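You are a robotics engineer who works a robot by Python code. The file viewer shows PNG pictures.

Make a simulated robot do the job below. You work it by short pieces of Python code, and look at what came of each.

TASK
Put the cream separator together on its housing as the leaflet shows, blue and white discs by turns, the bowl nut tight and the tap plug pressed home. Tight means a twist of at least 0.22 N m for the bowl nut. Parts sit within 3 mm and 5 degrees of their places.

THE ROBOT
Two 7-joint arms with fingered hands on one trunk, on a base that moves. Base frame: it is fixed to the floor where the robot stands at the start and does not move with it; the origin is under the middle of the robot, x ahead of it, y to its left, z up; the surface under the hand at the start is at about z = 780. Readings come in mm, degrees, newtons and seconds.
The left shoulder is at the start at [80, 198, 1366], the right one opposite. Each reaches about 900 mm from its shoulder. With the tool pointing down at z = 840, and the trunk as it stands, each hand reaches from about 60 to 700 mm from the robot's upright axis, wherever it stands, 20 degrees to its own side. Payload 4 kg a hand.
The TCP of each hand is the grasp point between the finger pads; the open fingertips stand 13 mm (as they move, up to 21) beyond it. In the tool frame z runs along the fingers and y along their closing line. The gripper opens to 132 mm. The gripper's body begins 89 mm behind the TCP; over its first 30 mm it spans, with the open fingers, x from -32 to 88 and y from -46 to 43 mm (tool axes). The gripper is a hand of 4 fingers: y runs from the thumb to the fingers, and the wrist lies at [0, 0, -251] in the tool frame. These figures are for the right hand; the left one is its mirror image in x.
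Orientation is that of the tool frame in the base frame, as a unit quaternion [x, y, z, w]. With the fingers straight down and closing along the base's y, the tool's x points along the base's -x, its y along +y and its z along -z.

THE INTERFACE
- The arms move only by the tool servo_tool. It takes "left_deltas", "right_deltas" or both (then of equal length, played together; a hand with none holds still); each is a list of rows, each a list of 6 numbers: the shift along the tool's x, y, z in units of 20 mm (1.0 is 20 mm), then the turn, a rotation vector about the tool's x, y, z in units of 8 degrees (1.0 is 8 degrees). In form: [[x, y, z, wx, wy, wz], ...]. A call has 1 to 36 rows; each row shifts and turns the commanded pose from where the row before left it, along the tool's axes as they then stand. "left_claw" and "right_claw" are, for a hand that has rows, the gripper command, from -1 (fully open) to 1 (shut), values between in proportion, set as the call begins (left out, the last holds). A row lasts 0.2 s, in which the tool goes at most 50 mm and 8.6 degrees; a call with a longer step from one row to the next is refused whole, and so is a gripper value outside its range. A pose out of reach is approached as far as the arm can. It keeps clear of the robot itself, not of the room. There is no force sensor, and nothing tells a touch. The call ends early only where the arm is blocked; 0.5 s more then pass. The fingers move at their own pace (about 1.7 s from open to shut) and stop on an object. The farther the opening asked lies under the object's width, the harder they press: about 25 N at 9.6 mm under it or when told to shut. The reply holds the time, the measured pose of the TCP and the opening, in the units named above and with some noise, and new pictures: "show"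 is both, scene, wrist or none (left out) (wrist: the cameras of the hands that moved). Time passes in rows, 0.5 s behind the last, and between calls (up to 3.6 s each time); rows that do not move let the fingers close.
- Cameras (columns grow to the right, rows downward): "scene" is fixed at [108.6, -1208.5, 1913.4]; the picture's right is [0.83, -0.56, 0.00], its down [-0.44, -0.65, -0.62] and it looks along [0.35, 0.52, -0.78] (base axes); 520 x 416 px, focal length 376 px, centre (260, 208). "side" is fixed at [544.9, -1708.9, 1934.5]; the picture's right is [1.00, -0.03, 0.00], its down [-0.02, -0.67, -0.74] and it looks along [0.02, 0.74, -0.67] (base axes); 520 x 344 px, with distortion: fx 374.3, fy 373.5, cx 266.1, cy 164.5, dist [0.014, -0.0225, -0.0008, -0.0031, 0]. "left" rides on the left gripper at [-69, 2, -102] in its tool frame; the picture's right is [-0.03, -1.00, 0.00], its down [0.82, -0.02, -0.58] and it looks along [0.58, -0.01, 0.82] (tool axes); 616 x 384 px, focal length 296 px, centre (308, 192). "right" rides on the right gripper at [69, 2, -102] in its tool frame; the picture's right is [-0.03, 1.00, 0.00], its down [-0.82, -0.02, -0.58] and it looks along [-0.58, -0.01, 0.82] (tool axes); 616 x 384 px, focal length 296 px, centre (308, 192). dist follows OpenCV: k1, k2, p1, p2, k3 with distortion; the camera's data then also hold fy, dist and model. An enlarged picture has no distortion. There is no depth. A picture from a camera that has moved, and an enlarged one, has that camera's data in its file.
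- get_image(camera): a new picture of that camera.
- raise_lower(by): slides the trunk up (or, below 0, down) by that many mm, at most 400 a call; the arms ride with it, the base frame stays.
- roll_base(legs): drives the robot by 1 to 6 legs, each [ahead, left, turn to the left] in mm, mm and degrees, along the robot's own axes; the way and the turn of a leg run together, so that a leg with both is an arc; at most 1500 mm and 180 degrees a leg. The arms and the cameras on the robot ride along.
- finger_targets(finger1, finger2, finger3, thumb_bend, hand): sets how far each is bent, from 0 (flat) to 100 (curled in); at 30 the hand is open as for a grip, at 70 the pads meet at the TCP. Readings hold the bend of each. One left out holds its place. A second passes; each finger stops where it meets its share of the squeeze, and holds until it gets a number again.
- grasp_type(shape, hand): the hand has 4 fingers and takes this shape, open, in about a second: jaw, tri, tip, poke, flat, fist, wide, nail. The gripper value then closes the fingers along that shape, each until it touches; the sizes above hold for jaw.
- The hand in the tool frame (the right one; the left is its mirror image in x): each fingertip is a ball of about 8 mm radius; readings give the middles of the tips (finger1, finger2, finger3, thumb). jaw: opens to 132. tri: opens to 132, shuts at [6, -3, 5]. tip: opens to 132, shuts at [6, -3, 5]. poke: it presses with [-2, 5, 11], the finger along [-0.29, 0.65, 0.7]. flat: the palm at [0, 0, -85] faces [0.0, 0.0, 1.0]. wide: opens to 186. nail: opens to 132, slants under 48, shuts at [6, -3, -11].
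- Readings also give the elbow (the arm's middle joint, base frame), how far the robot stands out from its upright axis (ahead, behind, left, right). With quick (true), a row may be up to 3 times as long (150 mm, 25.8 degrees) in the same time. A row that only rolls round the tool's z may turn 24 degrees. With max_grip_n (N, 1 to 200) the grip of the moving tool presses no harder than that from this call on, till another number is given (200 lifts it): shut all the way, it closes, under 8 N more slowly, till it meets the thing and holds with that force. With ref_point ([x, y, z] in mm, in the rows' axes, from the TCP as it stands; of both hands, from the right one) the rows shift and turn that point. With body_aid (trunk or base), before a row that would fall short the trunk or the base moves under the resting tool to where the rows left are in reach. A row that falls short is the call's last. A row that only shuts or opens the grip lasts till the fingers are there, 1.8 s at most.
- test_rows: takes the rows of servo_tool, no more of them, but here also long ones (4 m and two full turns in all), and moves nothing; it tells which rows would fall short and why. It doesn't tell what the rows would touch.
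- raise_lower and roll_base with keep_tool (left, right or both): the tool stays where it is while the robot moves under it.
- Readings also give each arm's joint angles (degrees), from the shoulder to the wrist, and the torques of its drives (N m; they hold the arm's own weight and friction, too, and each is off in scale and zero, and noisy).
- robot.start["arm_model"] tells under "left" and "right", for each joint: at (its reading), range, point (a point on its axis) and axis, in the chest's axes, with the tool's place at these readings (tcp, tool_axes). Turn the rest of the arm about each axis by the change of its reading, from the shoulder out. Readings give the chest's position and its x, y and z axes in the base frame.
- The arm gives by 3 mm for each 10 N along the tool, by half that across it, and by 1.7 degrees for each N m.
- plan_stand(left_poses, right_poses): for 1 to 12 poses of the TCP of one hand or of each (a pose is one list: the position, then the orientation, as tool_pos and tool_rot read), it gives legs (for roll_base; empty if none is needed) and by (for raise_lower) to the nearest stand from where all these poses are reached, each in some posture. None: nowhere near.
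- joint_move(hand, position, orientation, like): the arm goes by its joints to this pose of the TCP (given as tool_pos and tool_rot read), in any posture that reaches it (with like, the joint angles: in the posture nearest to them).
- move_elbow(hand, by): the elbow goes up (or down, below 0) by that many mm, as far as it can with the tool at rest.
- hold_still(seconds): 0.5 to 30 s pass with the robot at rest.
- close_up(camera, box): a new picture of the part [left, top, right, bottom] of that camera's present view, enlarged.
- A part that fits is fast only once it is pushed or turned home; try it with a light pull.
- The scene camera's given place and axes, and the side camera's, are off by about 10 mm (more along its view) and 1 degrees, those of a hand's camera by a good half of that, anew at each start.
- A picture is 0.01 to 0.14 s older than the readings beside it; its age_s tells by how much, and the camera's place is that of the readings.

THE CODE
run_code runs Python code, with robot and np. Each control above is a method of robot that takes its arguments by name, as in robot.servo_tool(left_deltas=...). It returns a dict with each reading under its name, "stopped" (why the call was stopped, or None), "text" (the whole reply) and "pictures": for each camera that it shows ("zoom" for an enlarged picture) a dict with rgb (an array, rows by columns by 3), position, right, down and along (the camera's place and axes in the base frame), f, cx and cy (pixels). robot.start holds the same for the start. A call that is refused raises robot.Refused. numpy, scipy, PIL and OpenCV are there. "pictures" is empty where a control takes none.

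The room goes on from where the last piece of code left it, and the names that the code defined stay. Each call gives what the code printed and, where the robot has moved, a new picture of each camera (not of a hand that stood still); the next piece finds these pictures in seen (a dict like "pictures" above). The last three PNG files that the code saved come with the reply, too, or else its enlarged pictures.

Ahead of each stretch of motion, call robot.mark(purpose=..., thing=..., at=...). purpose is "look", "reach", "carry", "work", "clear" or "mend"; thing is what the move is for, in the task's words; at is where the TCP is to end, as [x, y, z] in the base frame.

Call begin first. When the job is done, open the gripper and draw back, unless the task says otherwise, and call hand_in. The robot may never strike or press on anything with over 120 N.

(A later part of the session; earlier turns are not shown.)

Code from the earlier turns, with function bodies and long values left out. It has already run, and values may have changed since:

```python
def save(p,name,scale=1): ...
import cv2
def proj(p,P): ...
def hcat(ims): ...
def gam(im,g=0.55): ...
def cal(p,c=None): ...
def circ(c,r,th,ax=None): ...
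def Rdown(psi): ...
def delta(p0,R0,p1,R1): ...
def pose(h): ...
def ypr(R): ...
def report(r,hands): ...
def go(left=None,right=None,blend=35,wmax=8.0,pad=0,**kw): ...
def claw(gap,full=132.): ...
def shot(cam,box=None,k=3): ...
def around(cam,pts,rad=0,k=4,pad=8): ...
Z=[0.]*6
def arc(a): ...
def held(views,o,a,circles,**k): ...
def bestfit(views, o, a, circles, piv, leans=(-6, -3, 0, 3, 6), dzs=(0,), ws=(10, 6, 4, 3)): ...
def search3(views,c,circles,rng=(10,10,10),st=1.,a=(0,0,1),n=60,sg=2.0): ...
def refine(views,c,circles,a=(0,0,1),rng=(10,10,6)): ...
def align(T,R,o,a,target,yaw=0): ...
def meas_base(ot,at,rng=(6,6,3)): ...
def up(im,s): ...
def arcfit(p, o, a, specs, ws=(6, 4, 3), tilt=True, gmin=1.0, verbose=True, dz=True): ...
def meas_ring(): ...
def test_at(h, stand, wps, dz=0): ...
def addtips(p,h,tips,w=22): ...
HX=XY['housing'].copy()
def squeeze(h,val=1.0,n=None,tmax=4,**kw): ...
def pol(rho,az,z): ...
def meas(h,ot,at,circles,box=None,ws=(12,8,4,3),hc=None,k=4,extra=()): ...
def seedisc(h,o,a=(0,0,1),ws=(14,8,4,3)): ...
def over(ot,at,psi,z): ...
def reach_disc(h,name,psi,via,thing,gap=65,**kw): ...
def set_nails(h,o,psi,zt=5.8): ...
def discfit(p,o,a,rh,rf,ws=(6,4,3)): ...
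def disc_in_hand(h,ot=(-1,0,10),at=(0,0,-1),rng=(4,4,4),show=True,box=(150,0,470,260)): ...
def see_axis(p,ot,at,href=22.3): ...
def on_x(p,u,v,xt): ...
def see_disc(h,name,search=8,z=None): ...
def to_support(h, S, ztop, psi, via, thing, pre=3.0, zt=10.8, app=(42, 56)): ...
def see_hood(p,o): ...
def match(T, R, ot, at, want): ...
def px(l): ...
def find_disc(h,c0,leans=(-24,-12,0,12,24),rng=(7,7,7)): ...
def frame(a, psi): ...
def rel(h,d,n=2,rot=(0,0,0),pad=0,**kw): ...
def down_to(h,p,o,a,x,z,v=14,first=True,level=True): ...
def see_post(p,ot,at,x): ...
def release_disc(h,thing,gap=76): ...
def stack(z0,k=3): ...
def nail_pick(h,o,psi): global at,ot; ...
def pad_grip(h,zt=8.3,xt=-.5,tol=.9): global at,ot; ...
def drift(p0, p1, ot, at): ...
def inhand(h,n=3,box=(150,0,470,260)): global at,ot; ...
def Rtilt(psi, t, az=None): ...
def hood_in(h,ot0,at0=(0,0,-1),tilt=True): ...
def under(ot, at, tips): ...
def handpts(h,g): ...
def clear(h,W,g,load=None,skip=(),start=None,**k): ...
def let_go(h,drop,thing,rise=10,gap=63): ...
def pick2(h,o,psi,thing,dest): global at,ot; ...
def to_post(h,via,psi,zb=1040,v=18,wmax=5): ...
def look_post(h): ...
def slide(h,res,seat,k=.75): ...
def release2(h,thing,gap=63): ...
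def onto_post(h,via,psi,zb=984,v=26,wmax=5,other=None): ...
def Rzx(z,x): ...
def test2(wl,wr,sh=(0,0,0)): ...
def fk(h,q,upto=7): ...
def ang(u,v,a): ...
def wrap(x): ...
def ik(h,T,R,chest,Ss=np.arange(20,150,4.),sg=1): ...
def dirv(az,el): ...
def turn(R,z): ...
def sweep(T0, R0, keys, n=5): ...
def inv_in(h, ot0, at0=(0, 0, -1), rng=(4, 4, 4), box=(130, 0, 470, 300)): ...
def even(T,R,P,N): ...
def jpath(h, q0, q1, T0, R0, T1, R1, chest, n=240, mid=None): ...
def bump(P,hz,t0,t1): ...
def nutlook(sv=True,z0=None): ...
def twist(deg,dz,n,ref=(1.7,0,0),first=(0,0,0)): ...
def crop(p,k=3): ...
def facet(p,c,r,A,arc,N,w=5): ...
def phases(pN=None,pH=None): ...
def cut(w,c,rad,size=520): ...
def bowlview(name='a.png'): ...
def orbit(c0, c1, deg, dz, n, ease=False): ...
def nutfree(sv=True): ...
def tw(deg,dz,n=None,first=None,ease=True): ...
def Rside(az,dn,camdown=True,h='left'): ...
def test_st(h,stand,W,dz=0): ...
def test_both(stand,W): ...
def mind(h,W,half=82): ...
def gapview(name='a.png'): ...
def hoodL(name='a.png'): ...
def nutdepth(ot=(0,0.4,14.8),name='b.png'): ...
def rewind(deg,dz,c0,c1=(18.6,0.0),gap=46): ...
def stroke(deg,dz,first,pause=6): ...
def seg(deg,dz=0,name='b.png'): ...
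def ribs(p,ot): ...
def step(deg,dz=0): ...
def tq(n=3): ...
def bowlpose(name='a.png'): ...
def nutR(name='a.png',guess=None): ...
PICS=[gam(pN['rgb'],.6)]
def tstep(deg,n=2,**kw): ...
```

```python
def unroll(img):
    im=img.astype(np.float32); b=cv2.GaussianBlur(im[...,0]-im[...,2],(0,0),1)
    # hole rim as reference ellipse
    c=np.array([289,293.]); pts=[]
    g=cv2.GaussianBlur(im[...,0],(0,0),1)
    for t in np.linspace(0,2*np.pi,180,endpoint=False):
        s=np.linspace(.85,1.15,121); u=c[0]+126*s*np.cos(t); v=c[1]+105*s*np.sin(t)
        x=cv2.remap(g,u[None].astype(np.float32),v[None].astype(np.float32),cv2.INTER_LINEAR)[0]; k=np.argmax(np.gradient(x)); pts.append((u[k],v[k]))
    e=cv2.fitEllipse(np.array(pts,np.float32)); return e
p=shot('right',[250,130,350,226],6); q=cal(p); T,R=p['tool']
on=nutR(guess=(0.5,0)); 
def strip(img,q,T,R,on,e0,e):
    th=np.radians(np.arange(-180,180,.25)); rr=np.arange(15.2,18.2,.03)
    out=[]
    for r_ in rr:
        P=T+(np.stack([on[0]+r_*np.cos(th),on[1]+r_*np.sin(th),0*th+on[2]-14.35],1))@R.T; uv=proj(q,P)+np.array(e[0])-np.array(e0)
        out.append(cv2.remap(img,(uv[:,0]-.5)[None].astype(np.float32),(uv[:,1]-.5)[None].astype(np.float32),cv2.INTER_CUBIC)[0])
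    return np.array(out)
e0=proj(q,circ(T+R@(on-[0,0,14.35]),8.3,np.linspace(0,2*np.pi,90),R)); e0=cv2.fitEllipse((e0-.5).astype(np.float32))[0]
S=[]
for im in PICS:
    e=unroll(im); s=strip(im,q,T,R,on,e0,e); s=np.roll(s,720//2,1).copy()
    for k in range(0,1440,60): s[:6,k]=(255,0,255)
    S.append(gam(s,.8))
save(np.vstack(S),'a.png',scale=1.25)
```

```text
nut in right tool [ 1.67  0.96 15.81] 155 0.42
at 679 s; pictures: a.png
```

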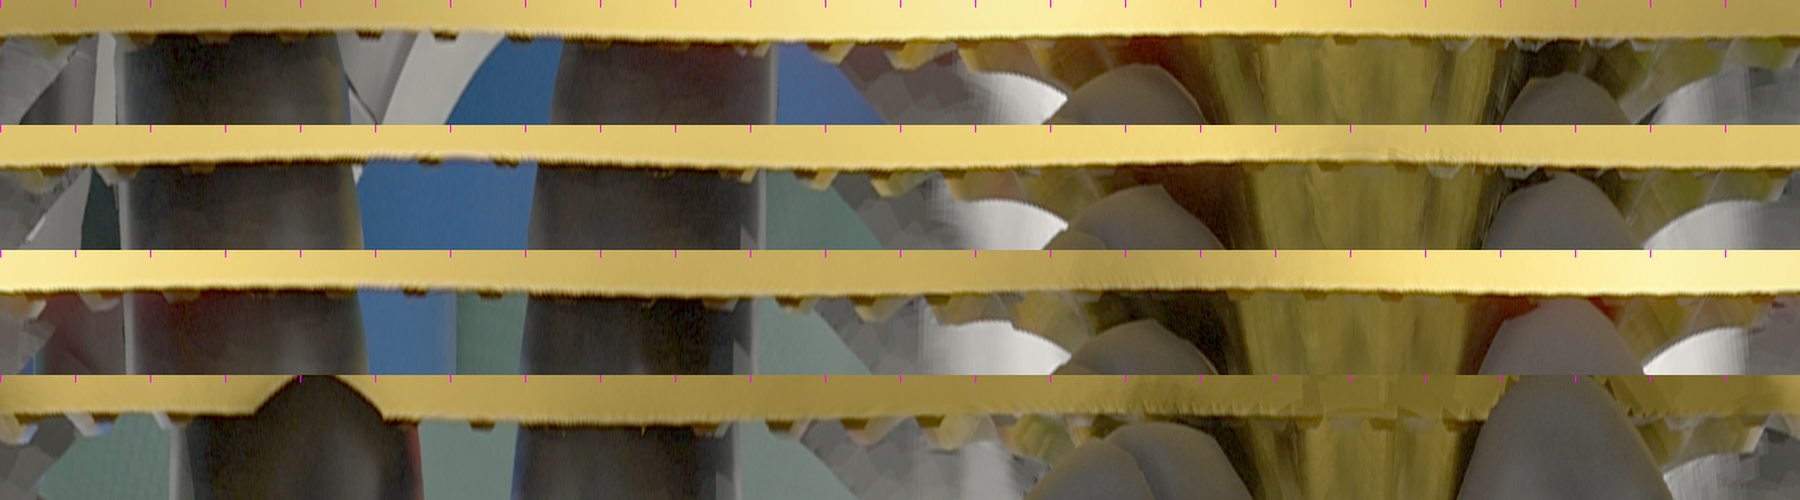

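```python
robot.mark(purpose='mend',thing='hood (to steady the bowl)',at=[498,-441,975])
Tl,Rl=pose('left'); Tr,Rr_=pose('right')
r=robot.servo_tool(right_deltas=[Z,Z],left_deltas=[Z,Z],right_claw=claw(42),left_claw=claw(100),max_grip_n=25)
Tl,Rl=pose('left'); Tr,Rr_=pose('right'); print(Tl,Tr,r['left_tool_pos'],r['right_tool_pos'])
Tl2=np.array([498.2,-441.8,935.0+23])-Rl@np.array([17.5,0,0.5]); R2=Rdown(80); Tr2=np.array([497.2,-441.2,1017.5])-R2@np.array([0.6,0.2,15.0])
print(Tl2,Tr2)
r=go(left=[(Tl2,Rl,8)],right=[(Tr2,R2,8)])
print(r['left_joint torques'],r['right_joint torques'])
on=bowlpose()
```

```text
[ 490.75 -441.48  960.63] [ 502.58 -442.32 1032.75] [490.1, -439.8, 960.1] [502.7, -441.7, 1034.5]
[ 499.5  -442.    975.46] [ 497.5  -440.64 1032.5 ]
left t 682.1 pos [ 498.99 -441.67  975.74] yaw/tx/ty [-7.44, 79.97, -8.07] read [497.5, -440.4, 973.9] gap 97.4 q [-46, -33, 14, 94, 69, 46, 4] cz 1425.4
right t 682.1 pos [ 497.9  -439.54 1034.43] yaw/tx/ty [80.23, -0.04, -0.22] read [497.1, -440.4, 1035.6] gap 41.8 q [-33, -10, 73, 46, 124, 142, -13] cz 1425.4
[0.5, 1.83, 4.48, 9.51, -0.81, 0.26, 0.23] [0.05, 11.02, 13.44, 7.55, 0.1, 0.08, 0.05]
  hood bottom - rim [ 1.   -0.42 -1.42] lean [-0.46  0.06] wall mid in left tool [17.46  0.66  1.29]
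  nut in right tool [-0.23 -0.61 16.1 ]
at 682 s; pictures: scene, right, left, side, a.png
```

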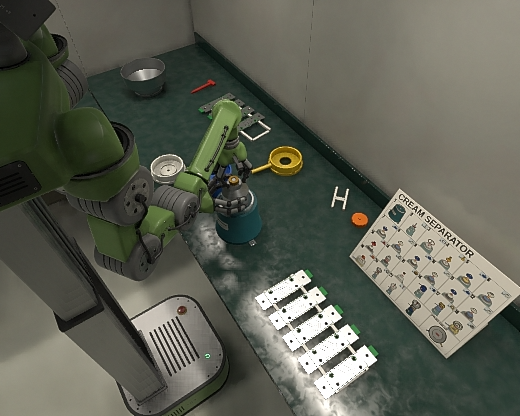

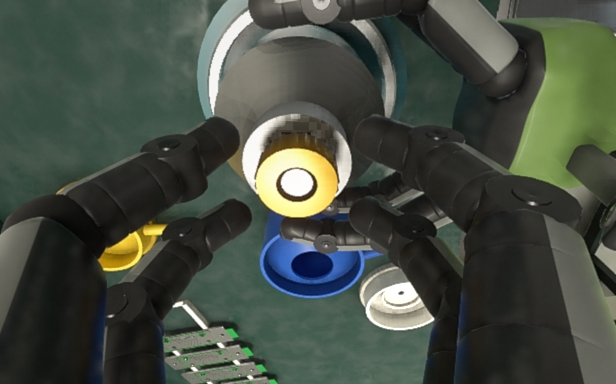

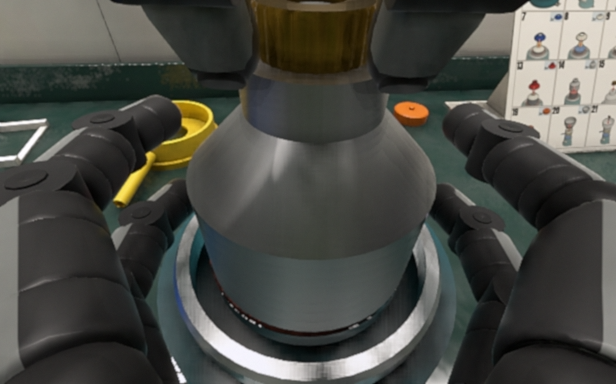

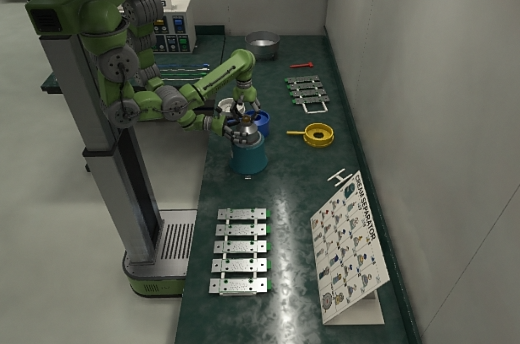

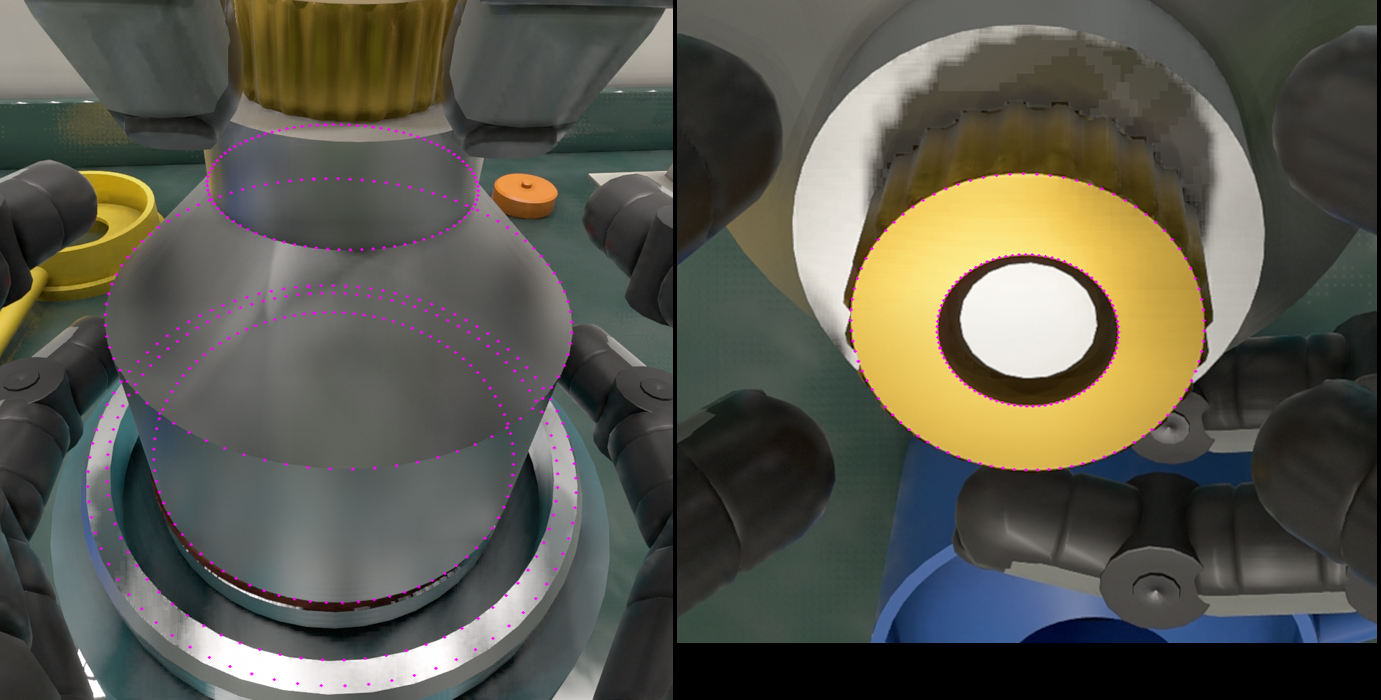

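```python
r=robot.servo_tool(left_deltas=[[0,0.03,0,0,0,0]]+[Z]*7,left_claw=claw(72),max_grip_n=22); report(r,['left','right']); print(r['left_joint torques'],r['left_fingertips'],r['right_joint torques'])
on=bowlpose()
```

```text
left t 684.7 pos [ 496.93 -440.7   980.75] yaw/tx/ty [-15.71, 80.31, -8.0] read [496.4, -441.1, 981.1] gap 74.4 q [-46, -33, 14, 95, 69, 46, 3] cz 1425.7
right t 684.7 pos [ 495.27 -438.2  1034.39] yaw/tx/ty [80.18, 0.08, -0.19] read [494.5, -438.8, 1035.1] gap 41.8 q [-33, -10, 73, 47, 124, 142, -13] cz 1425.7
[-0.48, -0.03, 1.76, 3.41, 1.25, -0.25, 0.96] [[-17.6, 35.8, 5.1], [17.9, 49.2, 5.2], [18.0, -48.2, 5.2], [-18.2, -37.4, 4.0]] [-0.53, 11.63, 13.06, 7.35, 0.11, 0.1, 0.1]
  hood bottom - rim [ 1.72 -0.88 -0.93] lean [1.11 1.64] wall mid in left tool [23.23  0.64  5.6 ]
  nut in right tool [-4.3  -4.73 17.78]
at 688 s; pictures: scene, left, side, a.png
```

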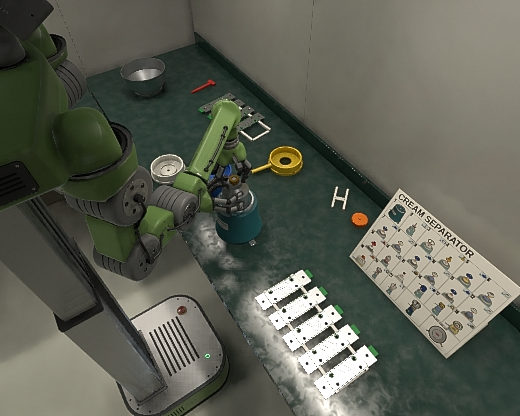

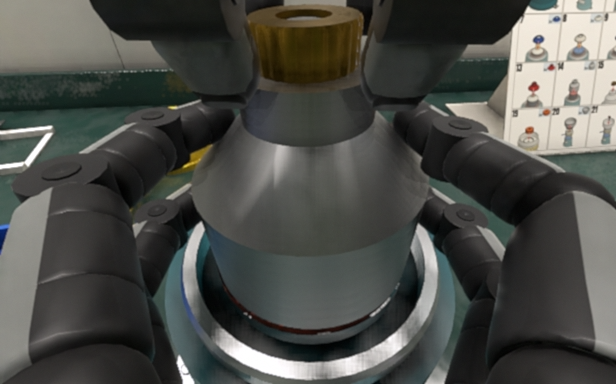

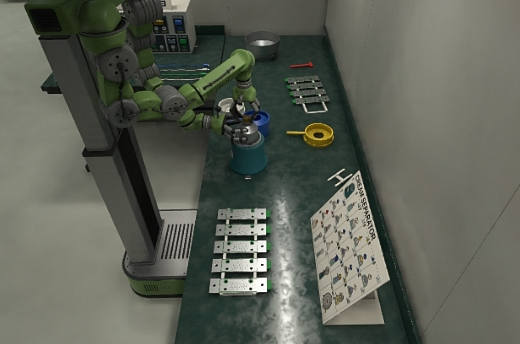

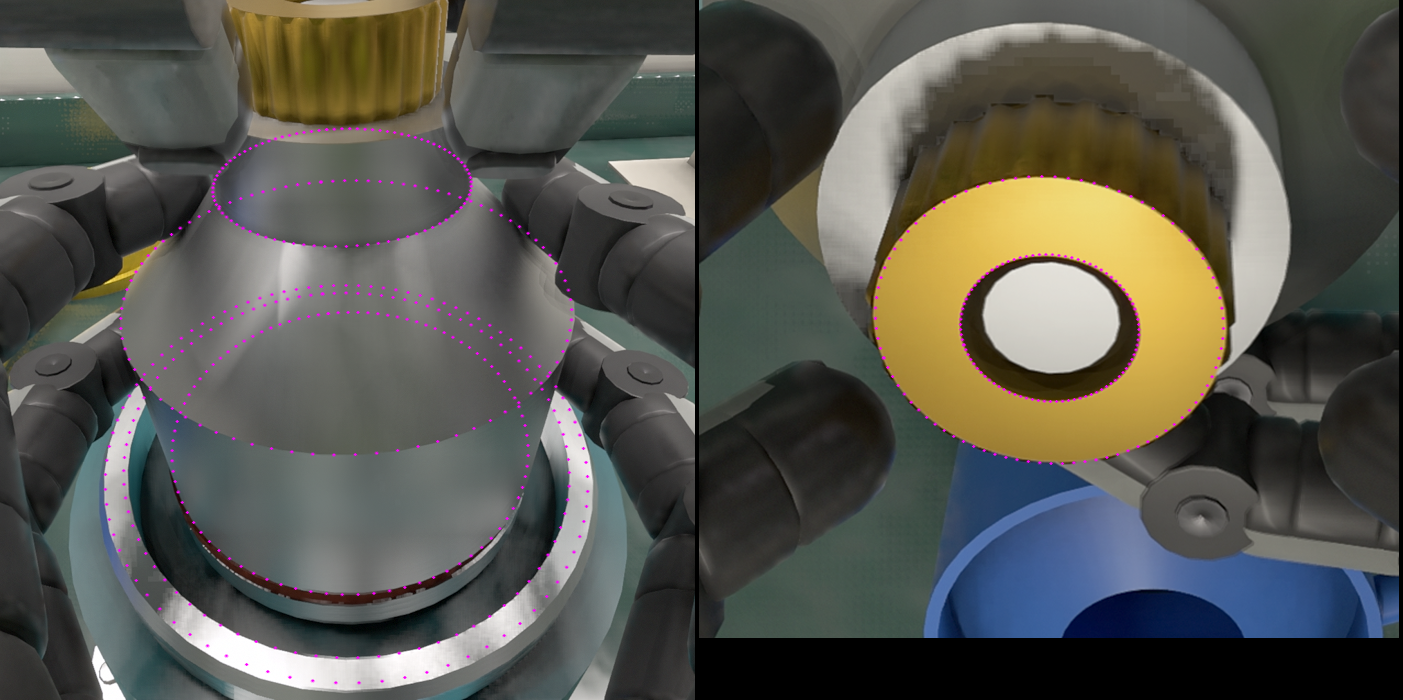

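```python
robot.mark(purpose='work',thing='bowl nut',at=[500,-438,1033])
T,R=pose('right'); a=np.array([np.radians(1.6),np.radians(1.5),1]); a/=np.linalg.norm(a)
nb=T+R@np.array([-4.0,-4.6,17.3]); R2=Rzx(-a,R[:,0]); T2=nb-R2@np.array([0.8,0.3,14.6])
d=delta(T,R,T2,R2); print(np.round(d,2))
r=robot.servo_tool(right_deltas=[[float(x)/2 for x in d]]*2+[Z]); report(r,['left','right']); print(r['left_joint torques'],r['left_fingertips'],r['right_joint torques'])
on=nutR(guess=(0.8,0.3))
```

```text
[-0.26 -0.26  0.14 -0.17  0.19 -0.  ]
left t 689.7 pos [ 497.61 -440.29  980.12] yaw/tx/ty [-14.63, 80.27, -8.0] read [496.9, -440.7, 979.0] gap 73.8 q [-46, -33, 14, 95, 69, 46, 3] cz 1423.9
right t 689.7 pos [ 503.26 -436.77 1029.98] yaw/tx/ty [80.19, -1.44, -1.56] read [503.1, -435.6, 1031.7] gap 41.8 q [-33, -5, 71, 42, 124, 143, -14] cz 1423.9
[-0.1, 0.49, 2.57, 5.75, 0.6, -0.18, 0.61] [[-18.2, 37.9, 5.3], [17.9, 49.2, 5.2], [18.0, -48.2, 5.2], [-19.0, -38.8, 4.8]] [-0.55, 11.75, 13.74, 7.45, 0.05, 0.15, 0.07]
  nut in right tool [ 1.75  3.33 12.49] 183 0.53
at 691 s; pictures: scene, right, side, a.png
```

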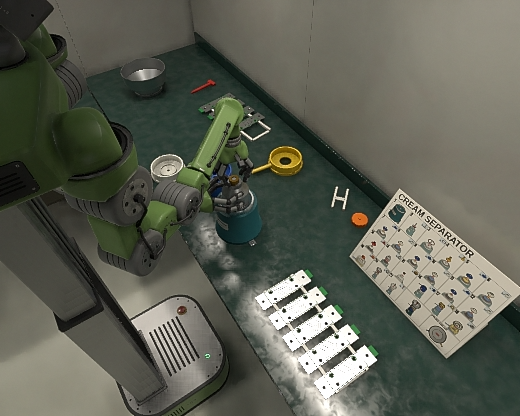

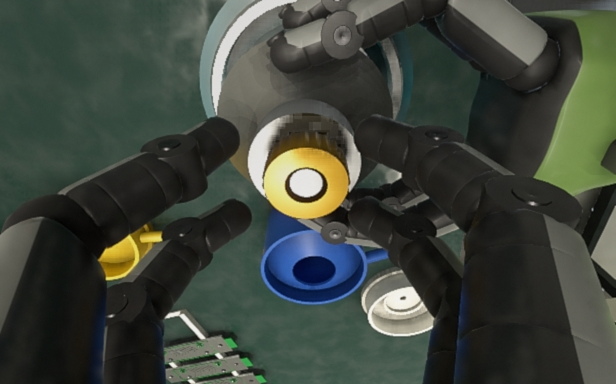

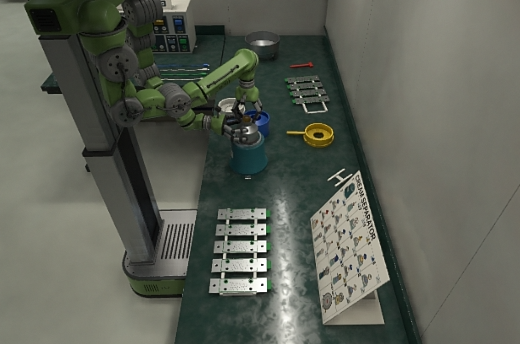

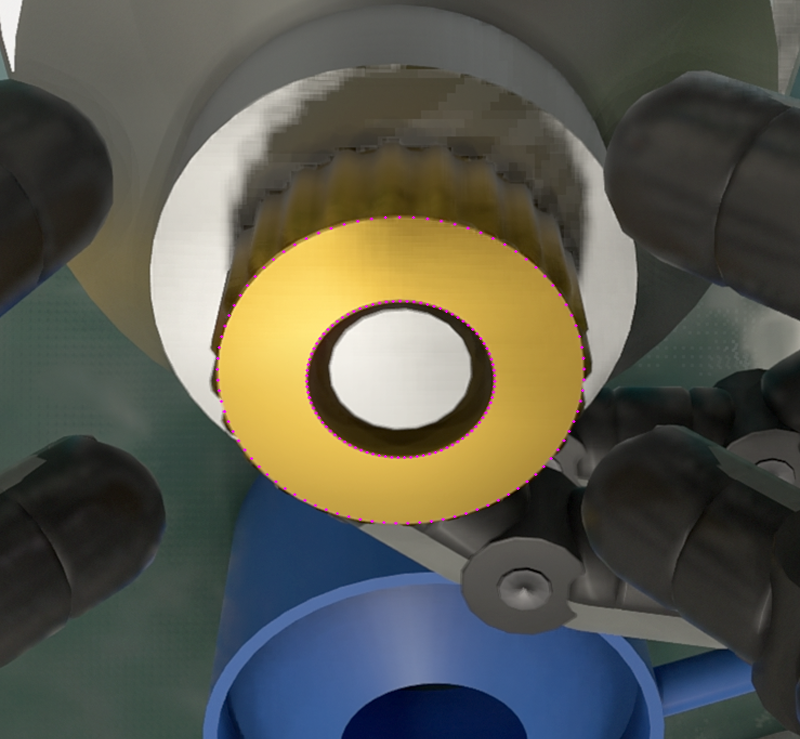

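```python
r=robot.servo_tool(right_deltas=[[0.045,0.15,-0.11,0,0,0],Z]); on=nutR(guess=(0.8,0.3)); print(r['left_tool_pos'],r['left_fingertips'])
if np.hypot(on[0]-0.8,on[1]-0.3)<2.5:
    r=robot.servo_tool(right_deltas=[[float(on[0]-0.8)/20,float(on[1]-0.3)/20,float(np.clip(on[2]-14.6,-1,1))/20,0,0,0]]+[Z]*8,right_claw=claw(2)); report(r,['left','right']); print(r['right_fingertips'],r['left_joint torques'],r['right_joint torques'])
    on=nutR(guess=(0.8,0.3))
def track():
    p=shot('right',[250,130,350,226],6); q=cal(p); T,R=p['tool']
    o,a=arcfit(p,T+R@np.array([1,0.5,15.3]),-R[:,2],[(16.15,14.35,'all'),(8.3,14.35,'all')],ws=(30,20,12,8,5,3),tilt=False,gmin=.4,verbose=False,dz=False)
    o,a=arcfit(p,o,a,[(8.3,14.35,'all')],ws=(8,4),tilt=False,gmin=.3,verbose=False,dz=False); on=R.T@(o-T)
    s=strip(gam(p['rgb'],.55),q,T,R,on,(0,0),((0,0),)); s=np.roll(s,360,1).copy()
    for k in range(0,1440,60): s[:6,k]=(255,0,255)
    STR.append(s); d=q['position']-o; a0=np.degrees(np.arctan2(d[1],d[0]))
    f=facet(p,o+a*(14.35-1.8),6.3,np.eye(3),(a0+60,a0+300),[20],8)
    pH=shot('left',[170,120,450,300],4); oh,ah=arcfit(pH,np.array([498.5,-441.5,935.]),np.array([0,0,1.]),[(45.8,46.1,'near')],ws=(40,30,20,14,8,5,3),tilt=False,gmin=.5,verbose=False)
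    fh=facet(pH,oh+[0,0,46.1],45.8,np.eye(3),(172-70,172+70),[36,40,48,56],5)
    print('  yaw %.1f'%ypr(R)[0],'nut',np.round(on,1),'post',[float(x) for x in f[0][0]],'hood',[[float(y) for y in x] for x in fh[0]])
    save(np.vstack(STR[-6:]),'b.png',scale=1.25)
STR=[]; track()
```

```text
nut in right tool [ 1.96  0.35 14.37] 176 0.46
[497.3, -440.9, 978.6] [[-18.5, 37.9, 3.6], [17.9, 49.2, 5.2], [18.0, -48.2, 5.2], [-19.0, -38.8, 4.8]]
left t 698.8 pos [ 495.47 -440.73  978.95] yaw/tx/ty [-20.88, 79.69, -8.55] read [495.7, -439.8, 977.9] gap 74.2 q [-46, -33, 14, 95, 69, 45, 3] cz 1423.5
right t 698.8 pos [ 499.47 -436.46 1034.1 ] yaw/tx/ty [80.9, -1.86, -1.76] read [500.7, -436.6, 1036.3] gap 0.1 q [-33, -6, 72, 42, 123, 144, -15] cz 1423.5
[[17.7, 16.2, 6.0], [-18.2, 4.2, 5.4], [-17.6, -5.8, 5.1], [21.2, -3.6, 5.1]] [1.33, 1.35, 3.55, 7.54, 0.25, 0.45, 0.94] [-0.07, 8.2, 9.39, 4.93, 0.02, 0.52, 0.39]
  nut in right tool [ 1.95  0.24 10.08] 39 0.9
  yaw 81.1 nut [-0.6 -0.9 15.2] post [0.032, 20.0, 9.1] hood [[0.061, 36.0, 3.3], [0.057, 48.0, 2.7]]
at 702 s; pictures: scene, right, left, side, a.png, b.png
```

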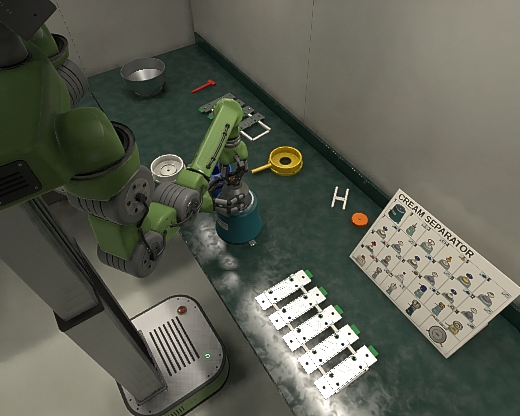

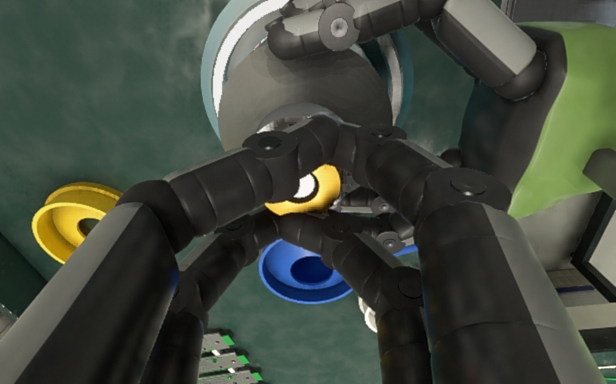

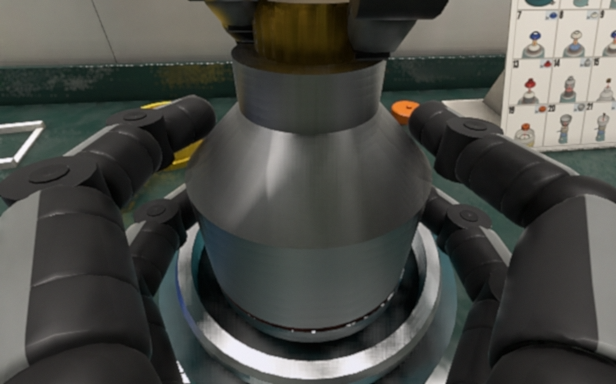

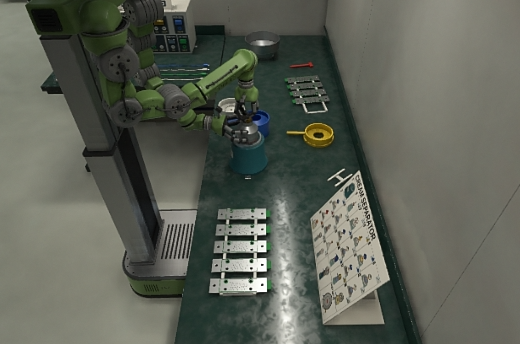

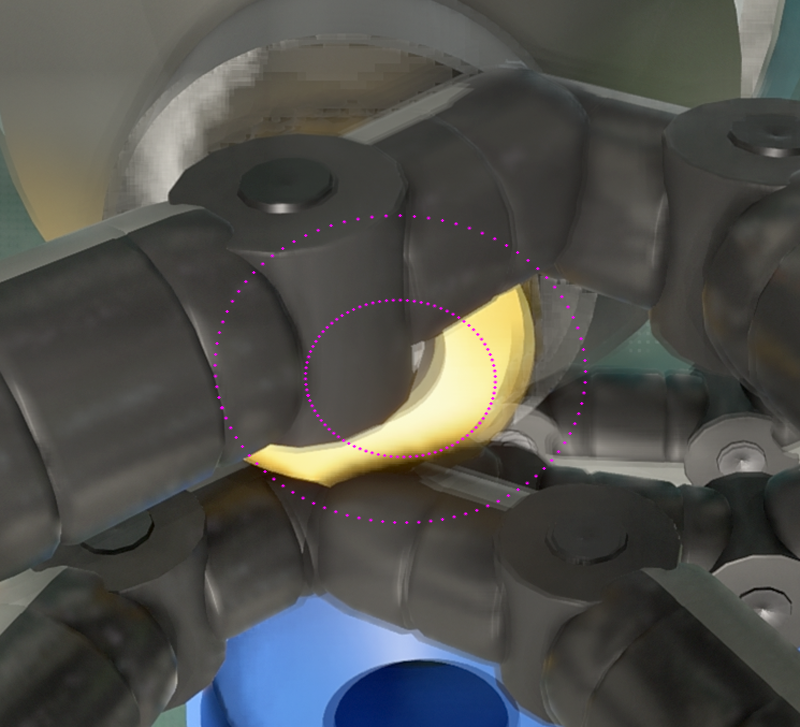

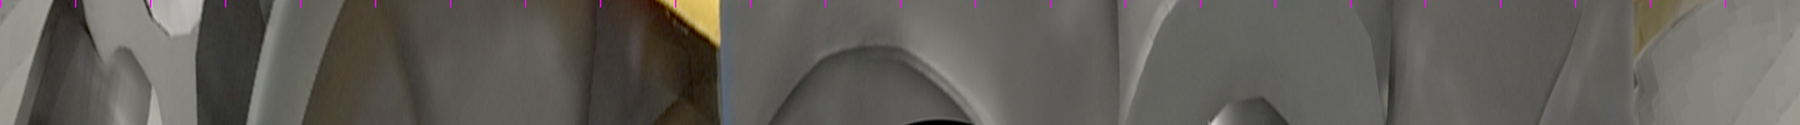

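```python
robot.mark(purpose='mend',thing='bowl nut',at=[497.5,-441,1033])
r=robot.servo_tool(right_deltas=[[0,0,-0.2,0,0,0],Z,Z],right_claw=claw(42)); 
r=robot.finger_targets(finger1=39,thumb_bend=39,hand='left'); report(r,['left','right']); print(r['left_fingertips'],r['left_bend'],r['left_joint torques'],r['right_bend'])
on=bowlpose()
```

```text
left t 705.3 pos [ 496.35 -441.01  976.08] yaw/tx/ty [-7.67, 79.96, -8.05] read [496.2, -441.2, 975.3] gap 103.9 q [-46, -33, 14, 95, 70, 46, 4] cz 1425.6
right t 705.3 pos [ 500.32 -436.47 1038.26] yaw/tx/ty [80.21, -1.61, -1.46] read [499.4, -437.4, 1038.9] gap 41.0 q [-33, -6, 73, 42, 122, 144, -15] cz 1425.6
[[-18.0, 60.4, 5.5], [18.3, 50.6, 5.3], [17.8, -49.2, 5.1], [-18.5, -59.3, 4.9]] [39.0, 45.0, 45.0, 40.0] [1.61, 1.82, 4.88, 9.73, -0.89, 0.04, 0.15] [57.0, 58.0, 57.0, 57.0]
  hood bottom - rim [0.87 0.39 1.09] lean [-0.56  0.11] wall mid in left tool [17.89  0.56  3.7 ]
  nut in right tool [ 3.25  0.92 20.46]
at 705 s; pictures: scene, right, left, side, a.png
```

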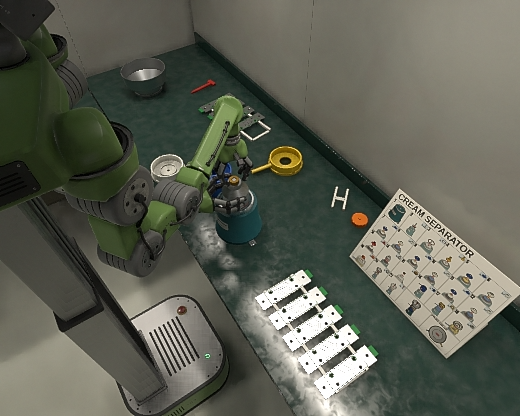

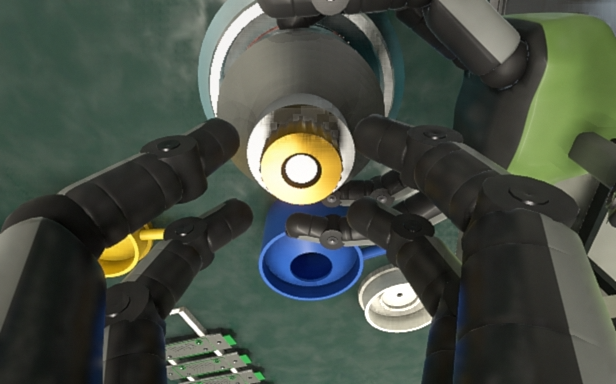

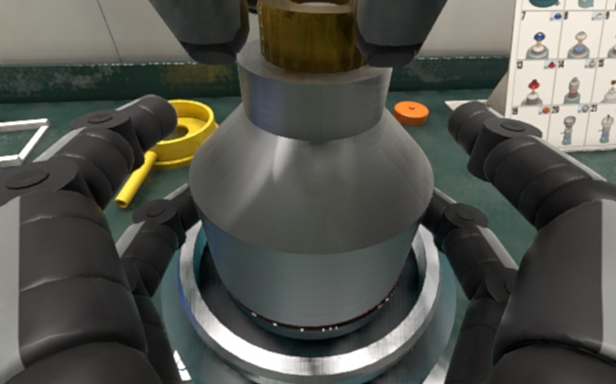

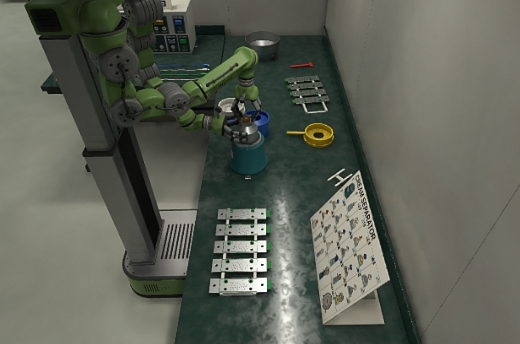

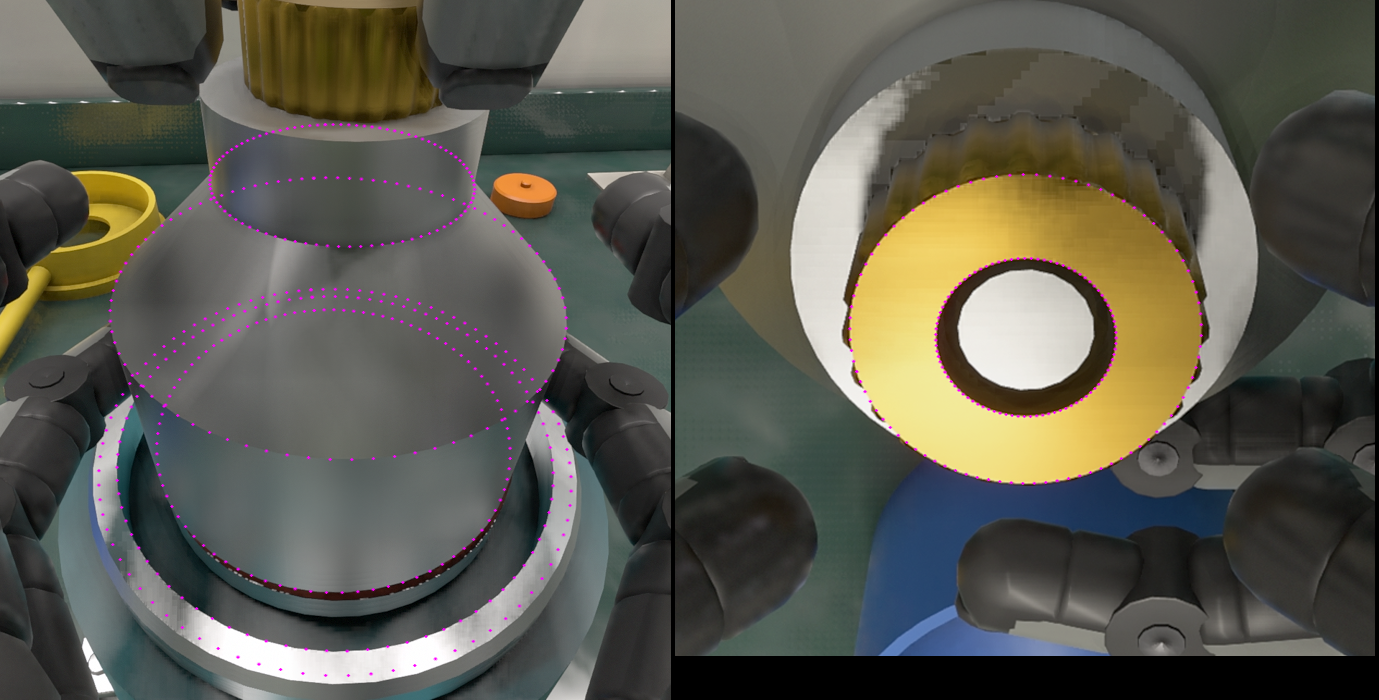

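```python
robot.mark(purpose='work',thing='bowl nut',at=[497.5,-441,1033])
T,R=pose('right'); nb=T+R@on; R2=Rdown(ypr(R)[0]); T2=nb-R2@np.array([0.8,0.3,15.0]); d=delta(T,R,T2,R2)
r=robot.servo_tool(right_deltas=[[float(x)/2 for x in d]]*2+[Z]); on=nutR(guess=(0.8,0.3)); print(r['right_tool_pos'],r['right_joint torques'])
if np.hypot(on[0]-0.8,on[1]-0.3)>0.8 or abs(on[2]-15)>1.2:
    r=robot.servo_tool(right_deltas=[[float(on[0]-0.8)/20,float(on[1]-0.3)/20,float(np.clip(on[2]-15,-1,1))/20,0,0,0]]); on=nutR(guess=(0.8,0.3))
r=robot.finger_targets(finger1=67,finger2=67,finger3=67,thumb_bend=67,hand='right'); report(r,['left','right']); print(r['right_fingertips'],r['right_bend'],r['left_fingertips'],r['left_joint torques'],r['right_joint torques'])
on=nutR(guess=(0.8,0.3)); STR=[]; track()
```

```text
nut in right tool [ 0.31 -0.22 14.82] 177 0.47
[497.9, -440.1, 1033.8] [-0.74, 11.75, 13.46, 6.95, 0.0, 0.16, 0.05]
left t 707.3 pos [ 496.43 -440.85  976.52] yaw/tx/ty [-9.62, 79.9, -8.1] read [495.5, -441.2, 975.4] gap 103.9 q [-46, -33, 14, 95, 69, 45, 4] cz 1424.3
right t 707.3 pos [ 499.29 -439.19 1035.64] yaw/tx/ty [80.56, 0.22, -0.01] read [497.9, -438.8, 1035.9] gap 14.6 q [-33, -9, 73, 47, 124, 142, -14] cz 1424.3
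[[17.5, 15.8, 6.7], [-18.7, 13.1, 4.9], [-18.0, -13.1, 5.0], [18.9, -13.8, 5.9]] [65.0, 67.0, 67.0, 67.0] [[-18.0, 60.4, 5.5], [18.3, 50.6, 5.3], [17.8, -49.2, 5.1], [-18.5, -59.3, 4.9]] [0.78, 2.2, 5.23, 10.29, -0.72, 0.25, 0.36] [-0.29, 8.97, 11.09, 5.59, -0.01, 0.23, 0.26]
  nut in right tool [ 1.23 -0.3  17.27] 176 0.48
  yaw 80.6 nut [ 1.  -0.3 17.7] post [0.03, 20.0, 17.4] hood [[0.041, 48.0, 0.8], [0.006, 56.0, 4.6]]
at 707 s; pictures: scene, right, side, a.png, b.png
```

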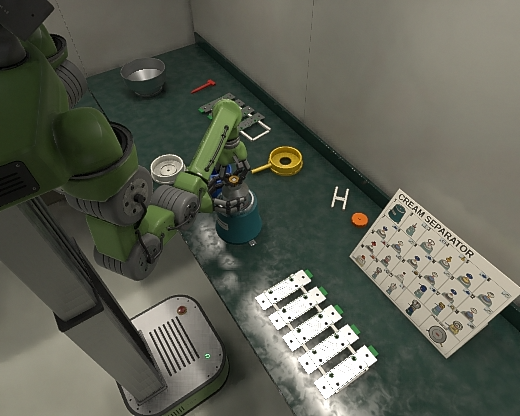

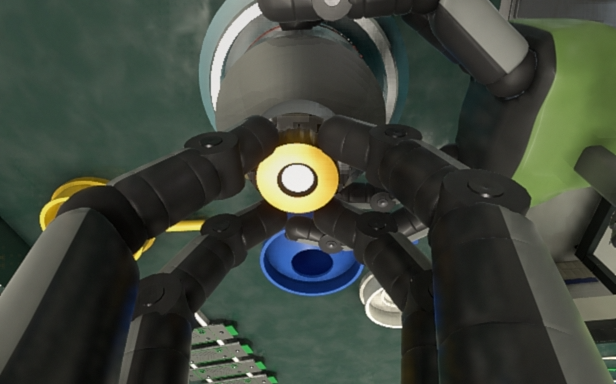

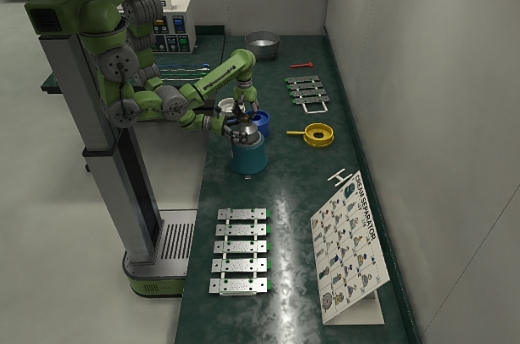

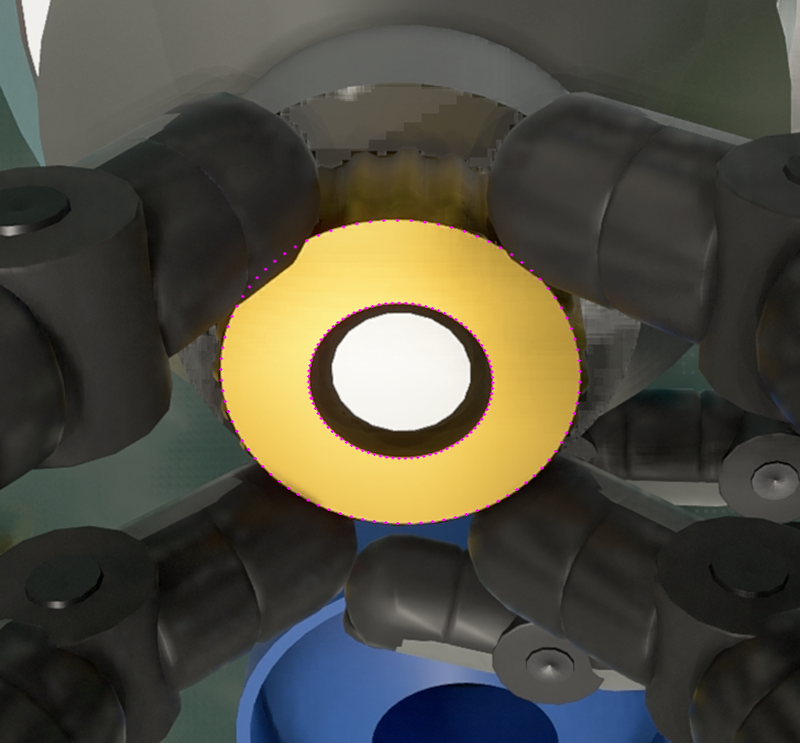

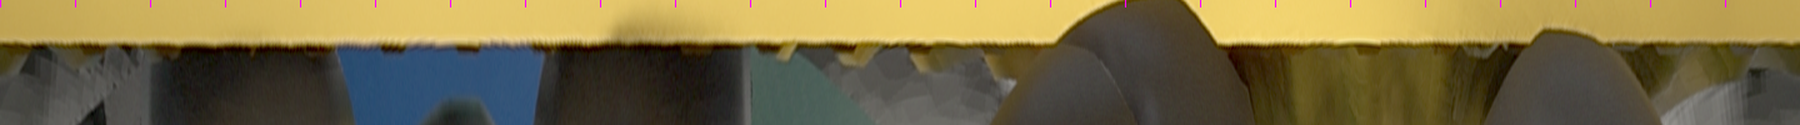

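```python
def tstep(deg,n=2,dz=0):
    r=robot.servo_tool(right_deltas=[[0,0,dz/20/n,0,0,deg/8/n]]*n,ref_point=[0.8,0.0,0.0])
    print(r['t'],r['right_tool_pos'],'R tq',r['right_joint torques'],'\n  L',r['left_tool_pos'],r['left_joint torques'],'\n  tips',r['right_fingertips'],r['left_fingertips'][1:3],r['stopped'])
    track(); return r
r=tstep(10)
```

```text
708.1 [499.7, -439.2, 1034.1] R tq [-0.96, 9.4, 10.97, 5.71, 0.19, 0.32, 0.14] 
  L [496.0, -440.0, 975.1] [1.16, 2.74, 5.33, 9.74, -0.75, 0.18, 0.36] 
  tips [[17.1, 13.6, 5.6], [-18.7, 13.1, 4.9], [-17.6, -14.2, 5.2], [18.9, -13.8, 5.9]] [[18.3, 50.6, 5.3], [17.8, -49.2, 5.1]] None
  yaw 70.2 nut [ 0.5  0.3 16.1] post [0.03, 20.0, 16.2] hood [[0.04, 48.0, 0.3], [0.003, 40.0, 4.9]]
at 708 s; pictures: scene, right, side, b.png
```

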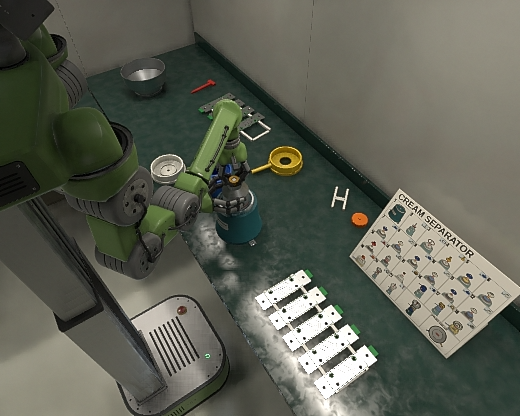

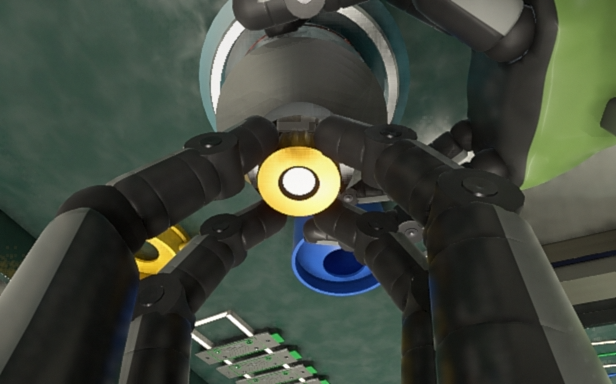

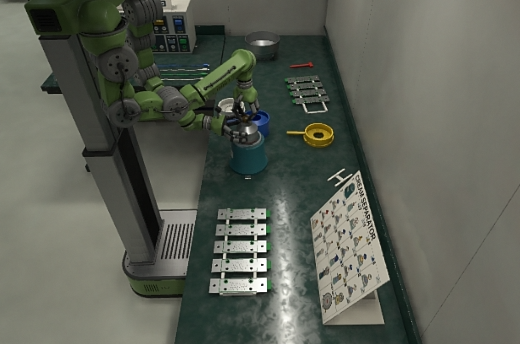

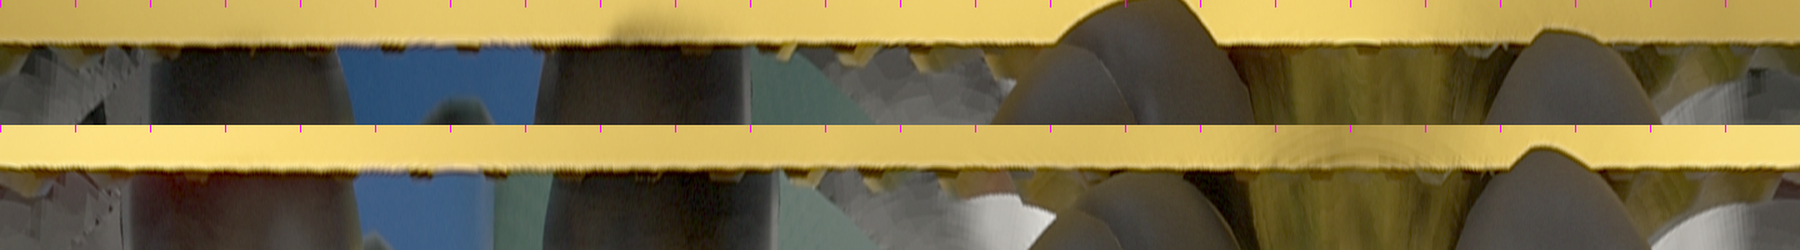

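```python
r=robot.finger_targets(finger1=70,finger2=70,finger3=70,thumb_bend=70,hand='right'); print(r['right_tool_pos'],r['right_fingertips'],r['right_bend'],r['left_fingertips'],r['left_joint torques'],r['right_joint torques'])
track()
r=tstep(10)
```

```text
[497.8, -439.8, 1037.3] [[18.4, 14.3, 7.4], [-17.6, 7.1, 4.7], [-17.0, -9.9, 5.8], [20.1, -9.4, 6.4]] [66.0, 70.0, 69.0, 70.0] [[-18.0, 60.4, 5.5], [18.3, 50.6, 5.3], [17.8, -49.2, 5.1], [-18.5, -59.3, 4.9]] [0.98, 2.28, 5.56, 11.32, -0.78, 0.56, 0.52] [0.47, 7.64, 8.74, 4.52, -0.22, 0.21, 0.47]
  yaw 71.0 nut [ 1.7 -0.4 18.5] post [0.03, 20.0, 13.2] hood [[0.036, 48.0, 2.7], [0.006, 40.0, 0.8]]
710.8 [499.3, -440.6, 1041.8] R tq [-0.74, 3.77, 3.47, 1.47, 0.61, 0.01, 0.64] 
  L [495.9, -441.3, 975.0] [1.0, 1.91, 5.65, 10.99, -0.89, 0.37, 0.32] 
  tips [[17.9, 8.7, 5.3], [-17.5, 8.1, 5.5], [-17.6, -7.5, 6.1], [19.2, -8.5, 4.7]] [[17.7, 52.2, 5.6], [17.8, -49.2, 5.1]] None
  yaw 60.9 nut [ 2.1 -0.2 15.3] post [0.01, 20.0, 4.0] hood [[0.033, 48.0, 3.8], [0.007, 40.0, 1.3]]
at 711 s; pictures: scene, right, side, b.png
```

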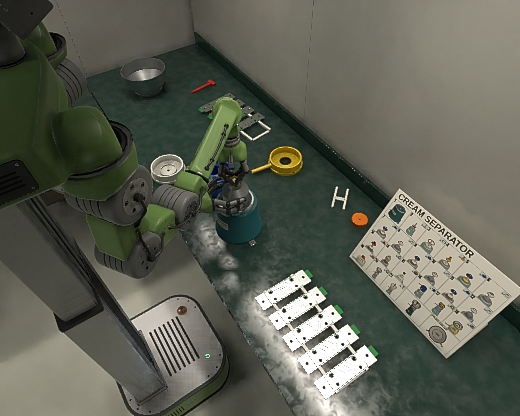

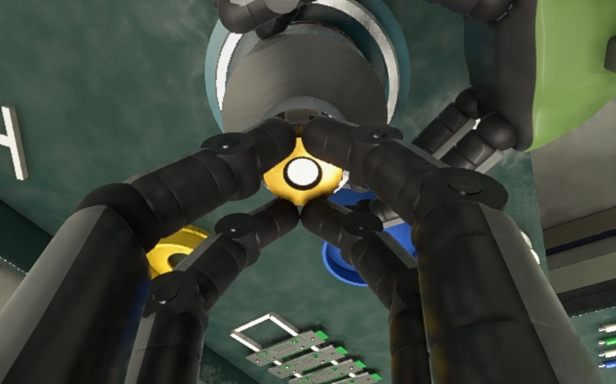

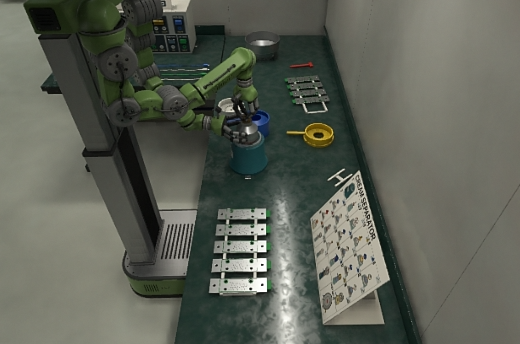

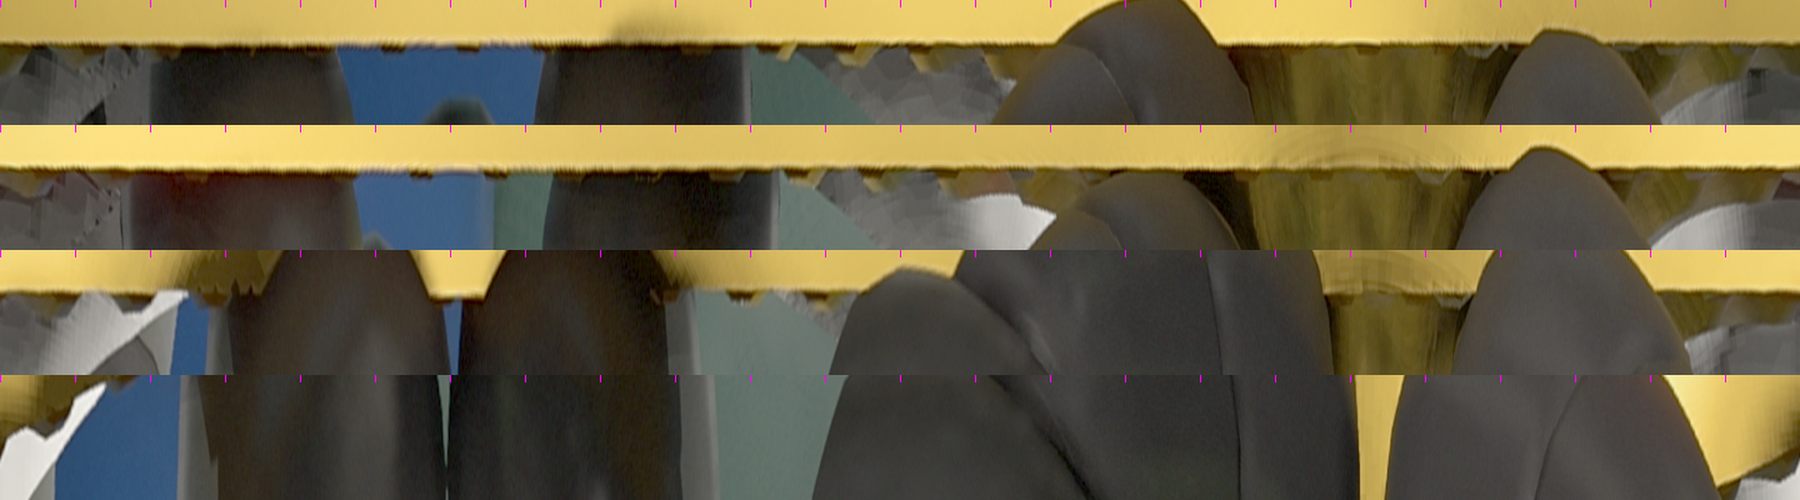

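```python
for i in range(2):
    r=robot.hold_still(seconds=0.5); T,R=pose('right'); print(r['t'],r['right_tool_pos'],round(ypr(R)[0],2),r['right_joint torques'],r['right_joint angles'][6],r['left_joint torques'])
p=shot('left',[200,0,420,130],6); save(gam(p['rgb'],.6),'a.png')
v=around('side',[(HX[0]-20,HX[1],1060),(HX[0],HX[1],920)],70,6);w=around('scene',[(HX[0]-20,HX[1],1060),(HX[0],HX[1],920)],70,6); save(hcat([up(gam(v['rgb'],.7),2),up(gam(w['rgb'],.7),2)]),'c.png')
```

```text
711.3 [498.3, -440.7, 1043.0] 61.06 [-1.14, 4.1, 4.22, 1.94, 0.6, 0.33, 0.54] 4.2 [-0.24, 2.01, 5.71, 10.36, -0.76, 0.26, 0.26]
712.0 [498.1, -440.5, 1043.0] 61.06 [-1.08, 4.07, 4.59, 2.2, 0.5, 0.49, 0.57] 4.3 [0.38, 1.71, 5.5, 10.12, -0.88, 0.27, 0.29]
at 715 s; pictures: scene, side, a.png, c.png
```

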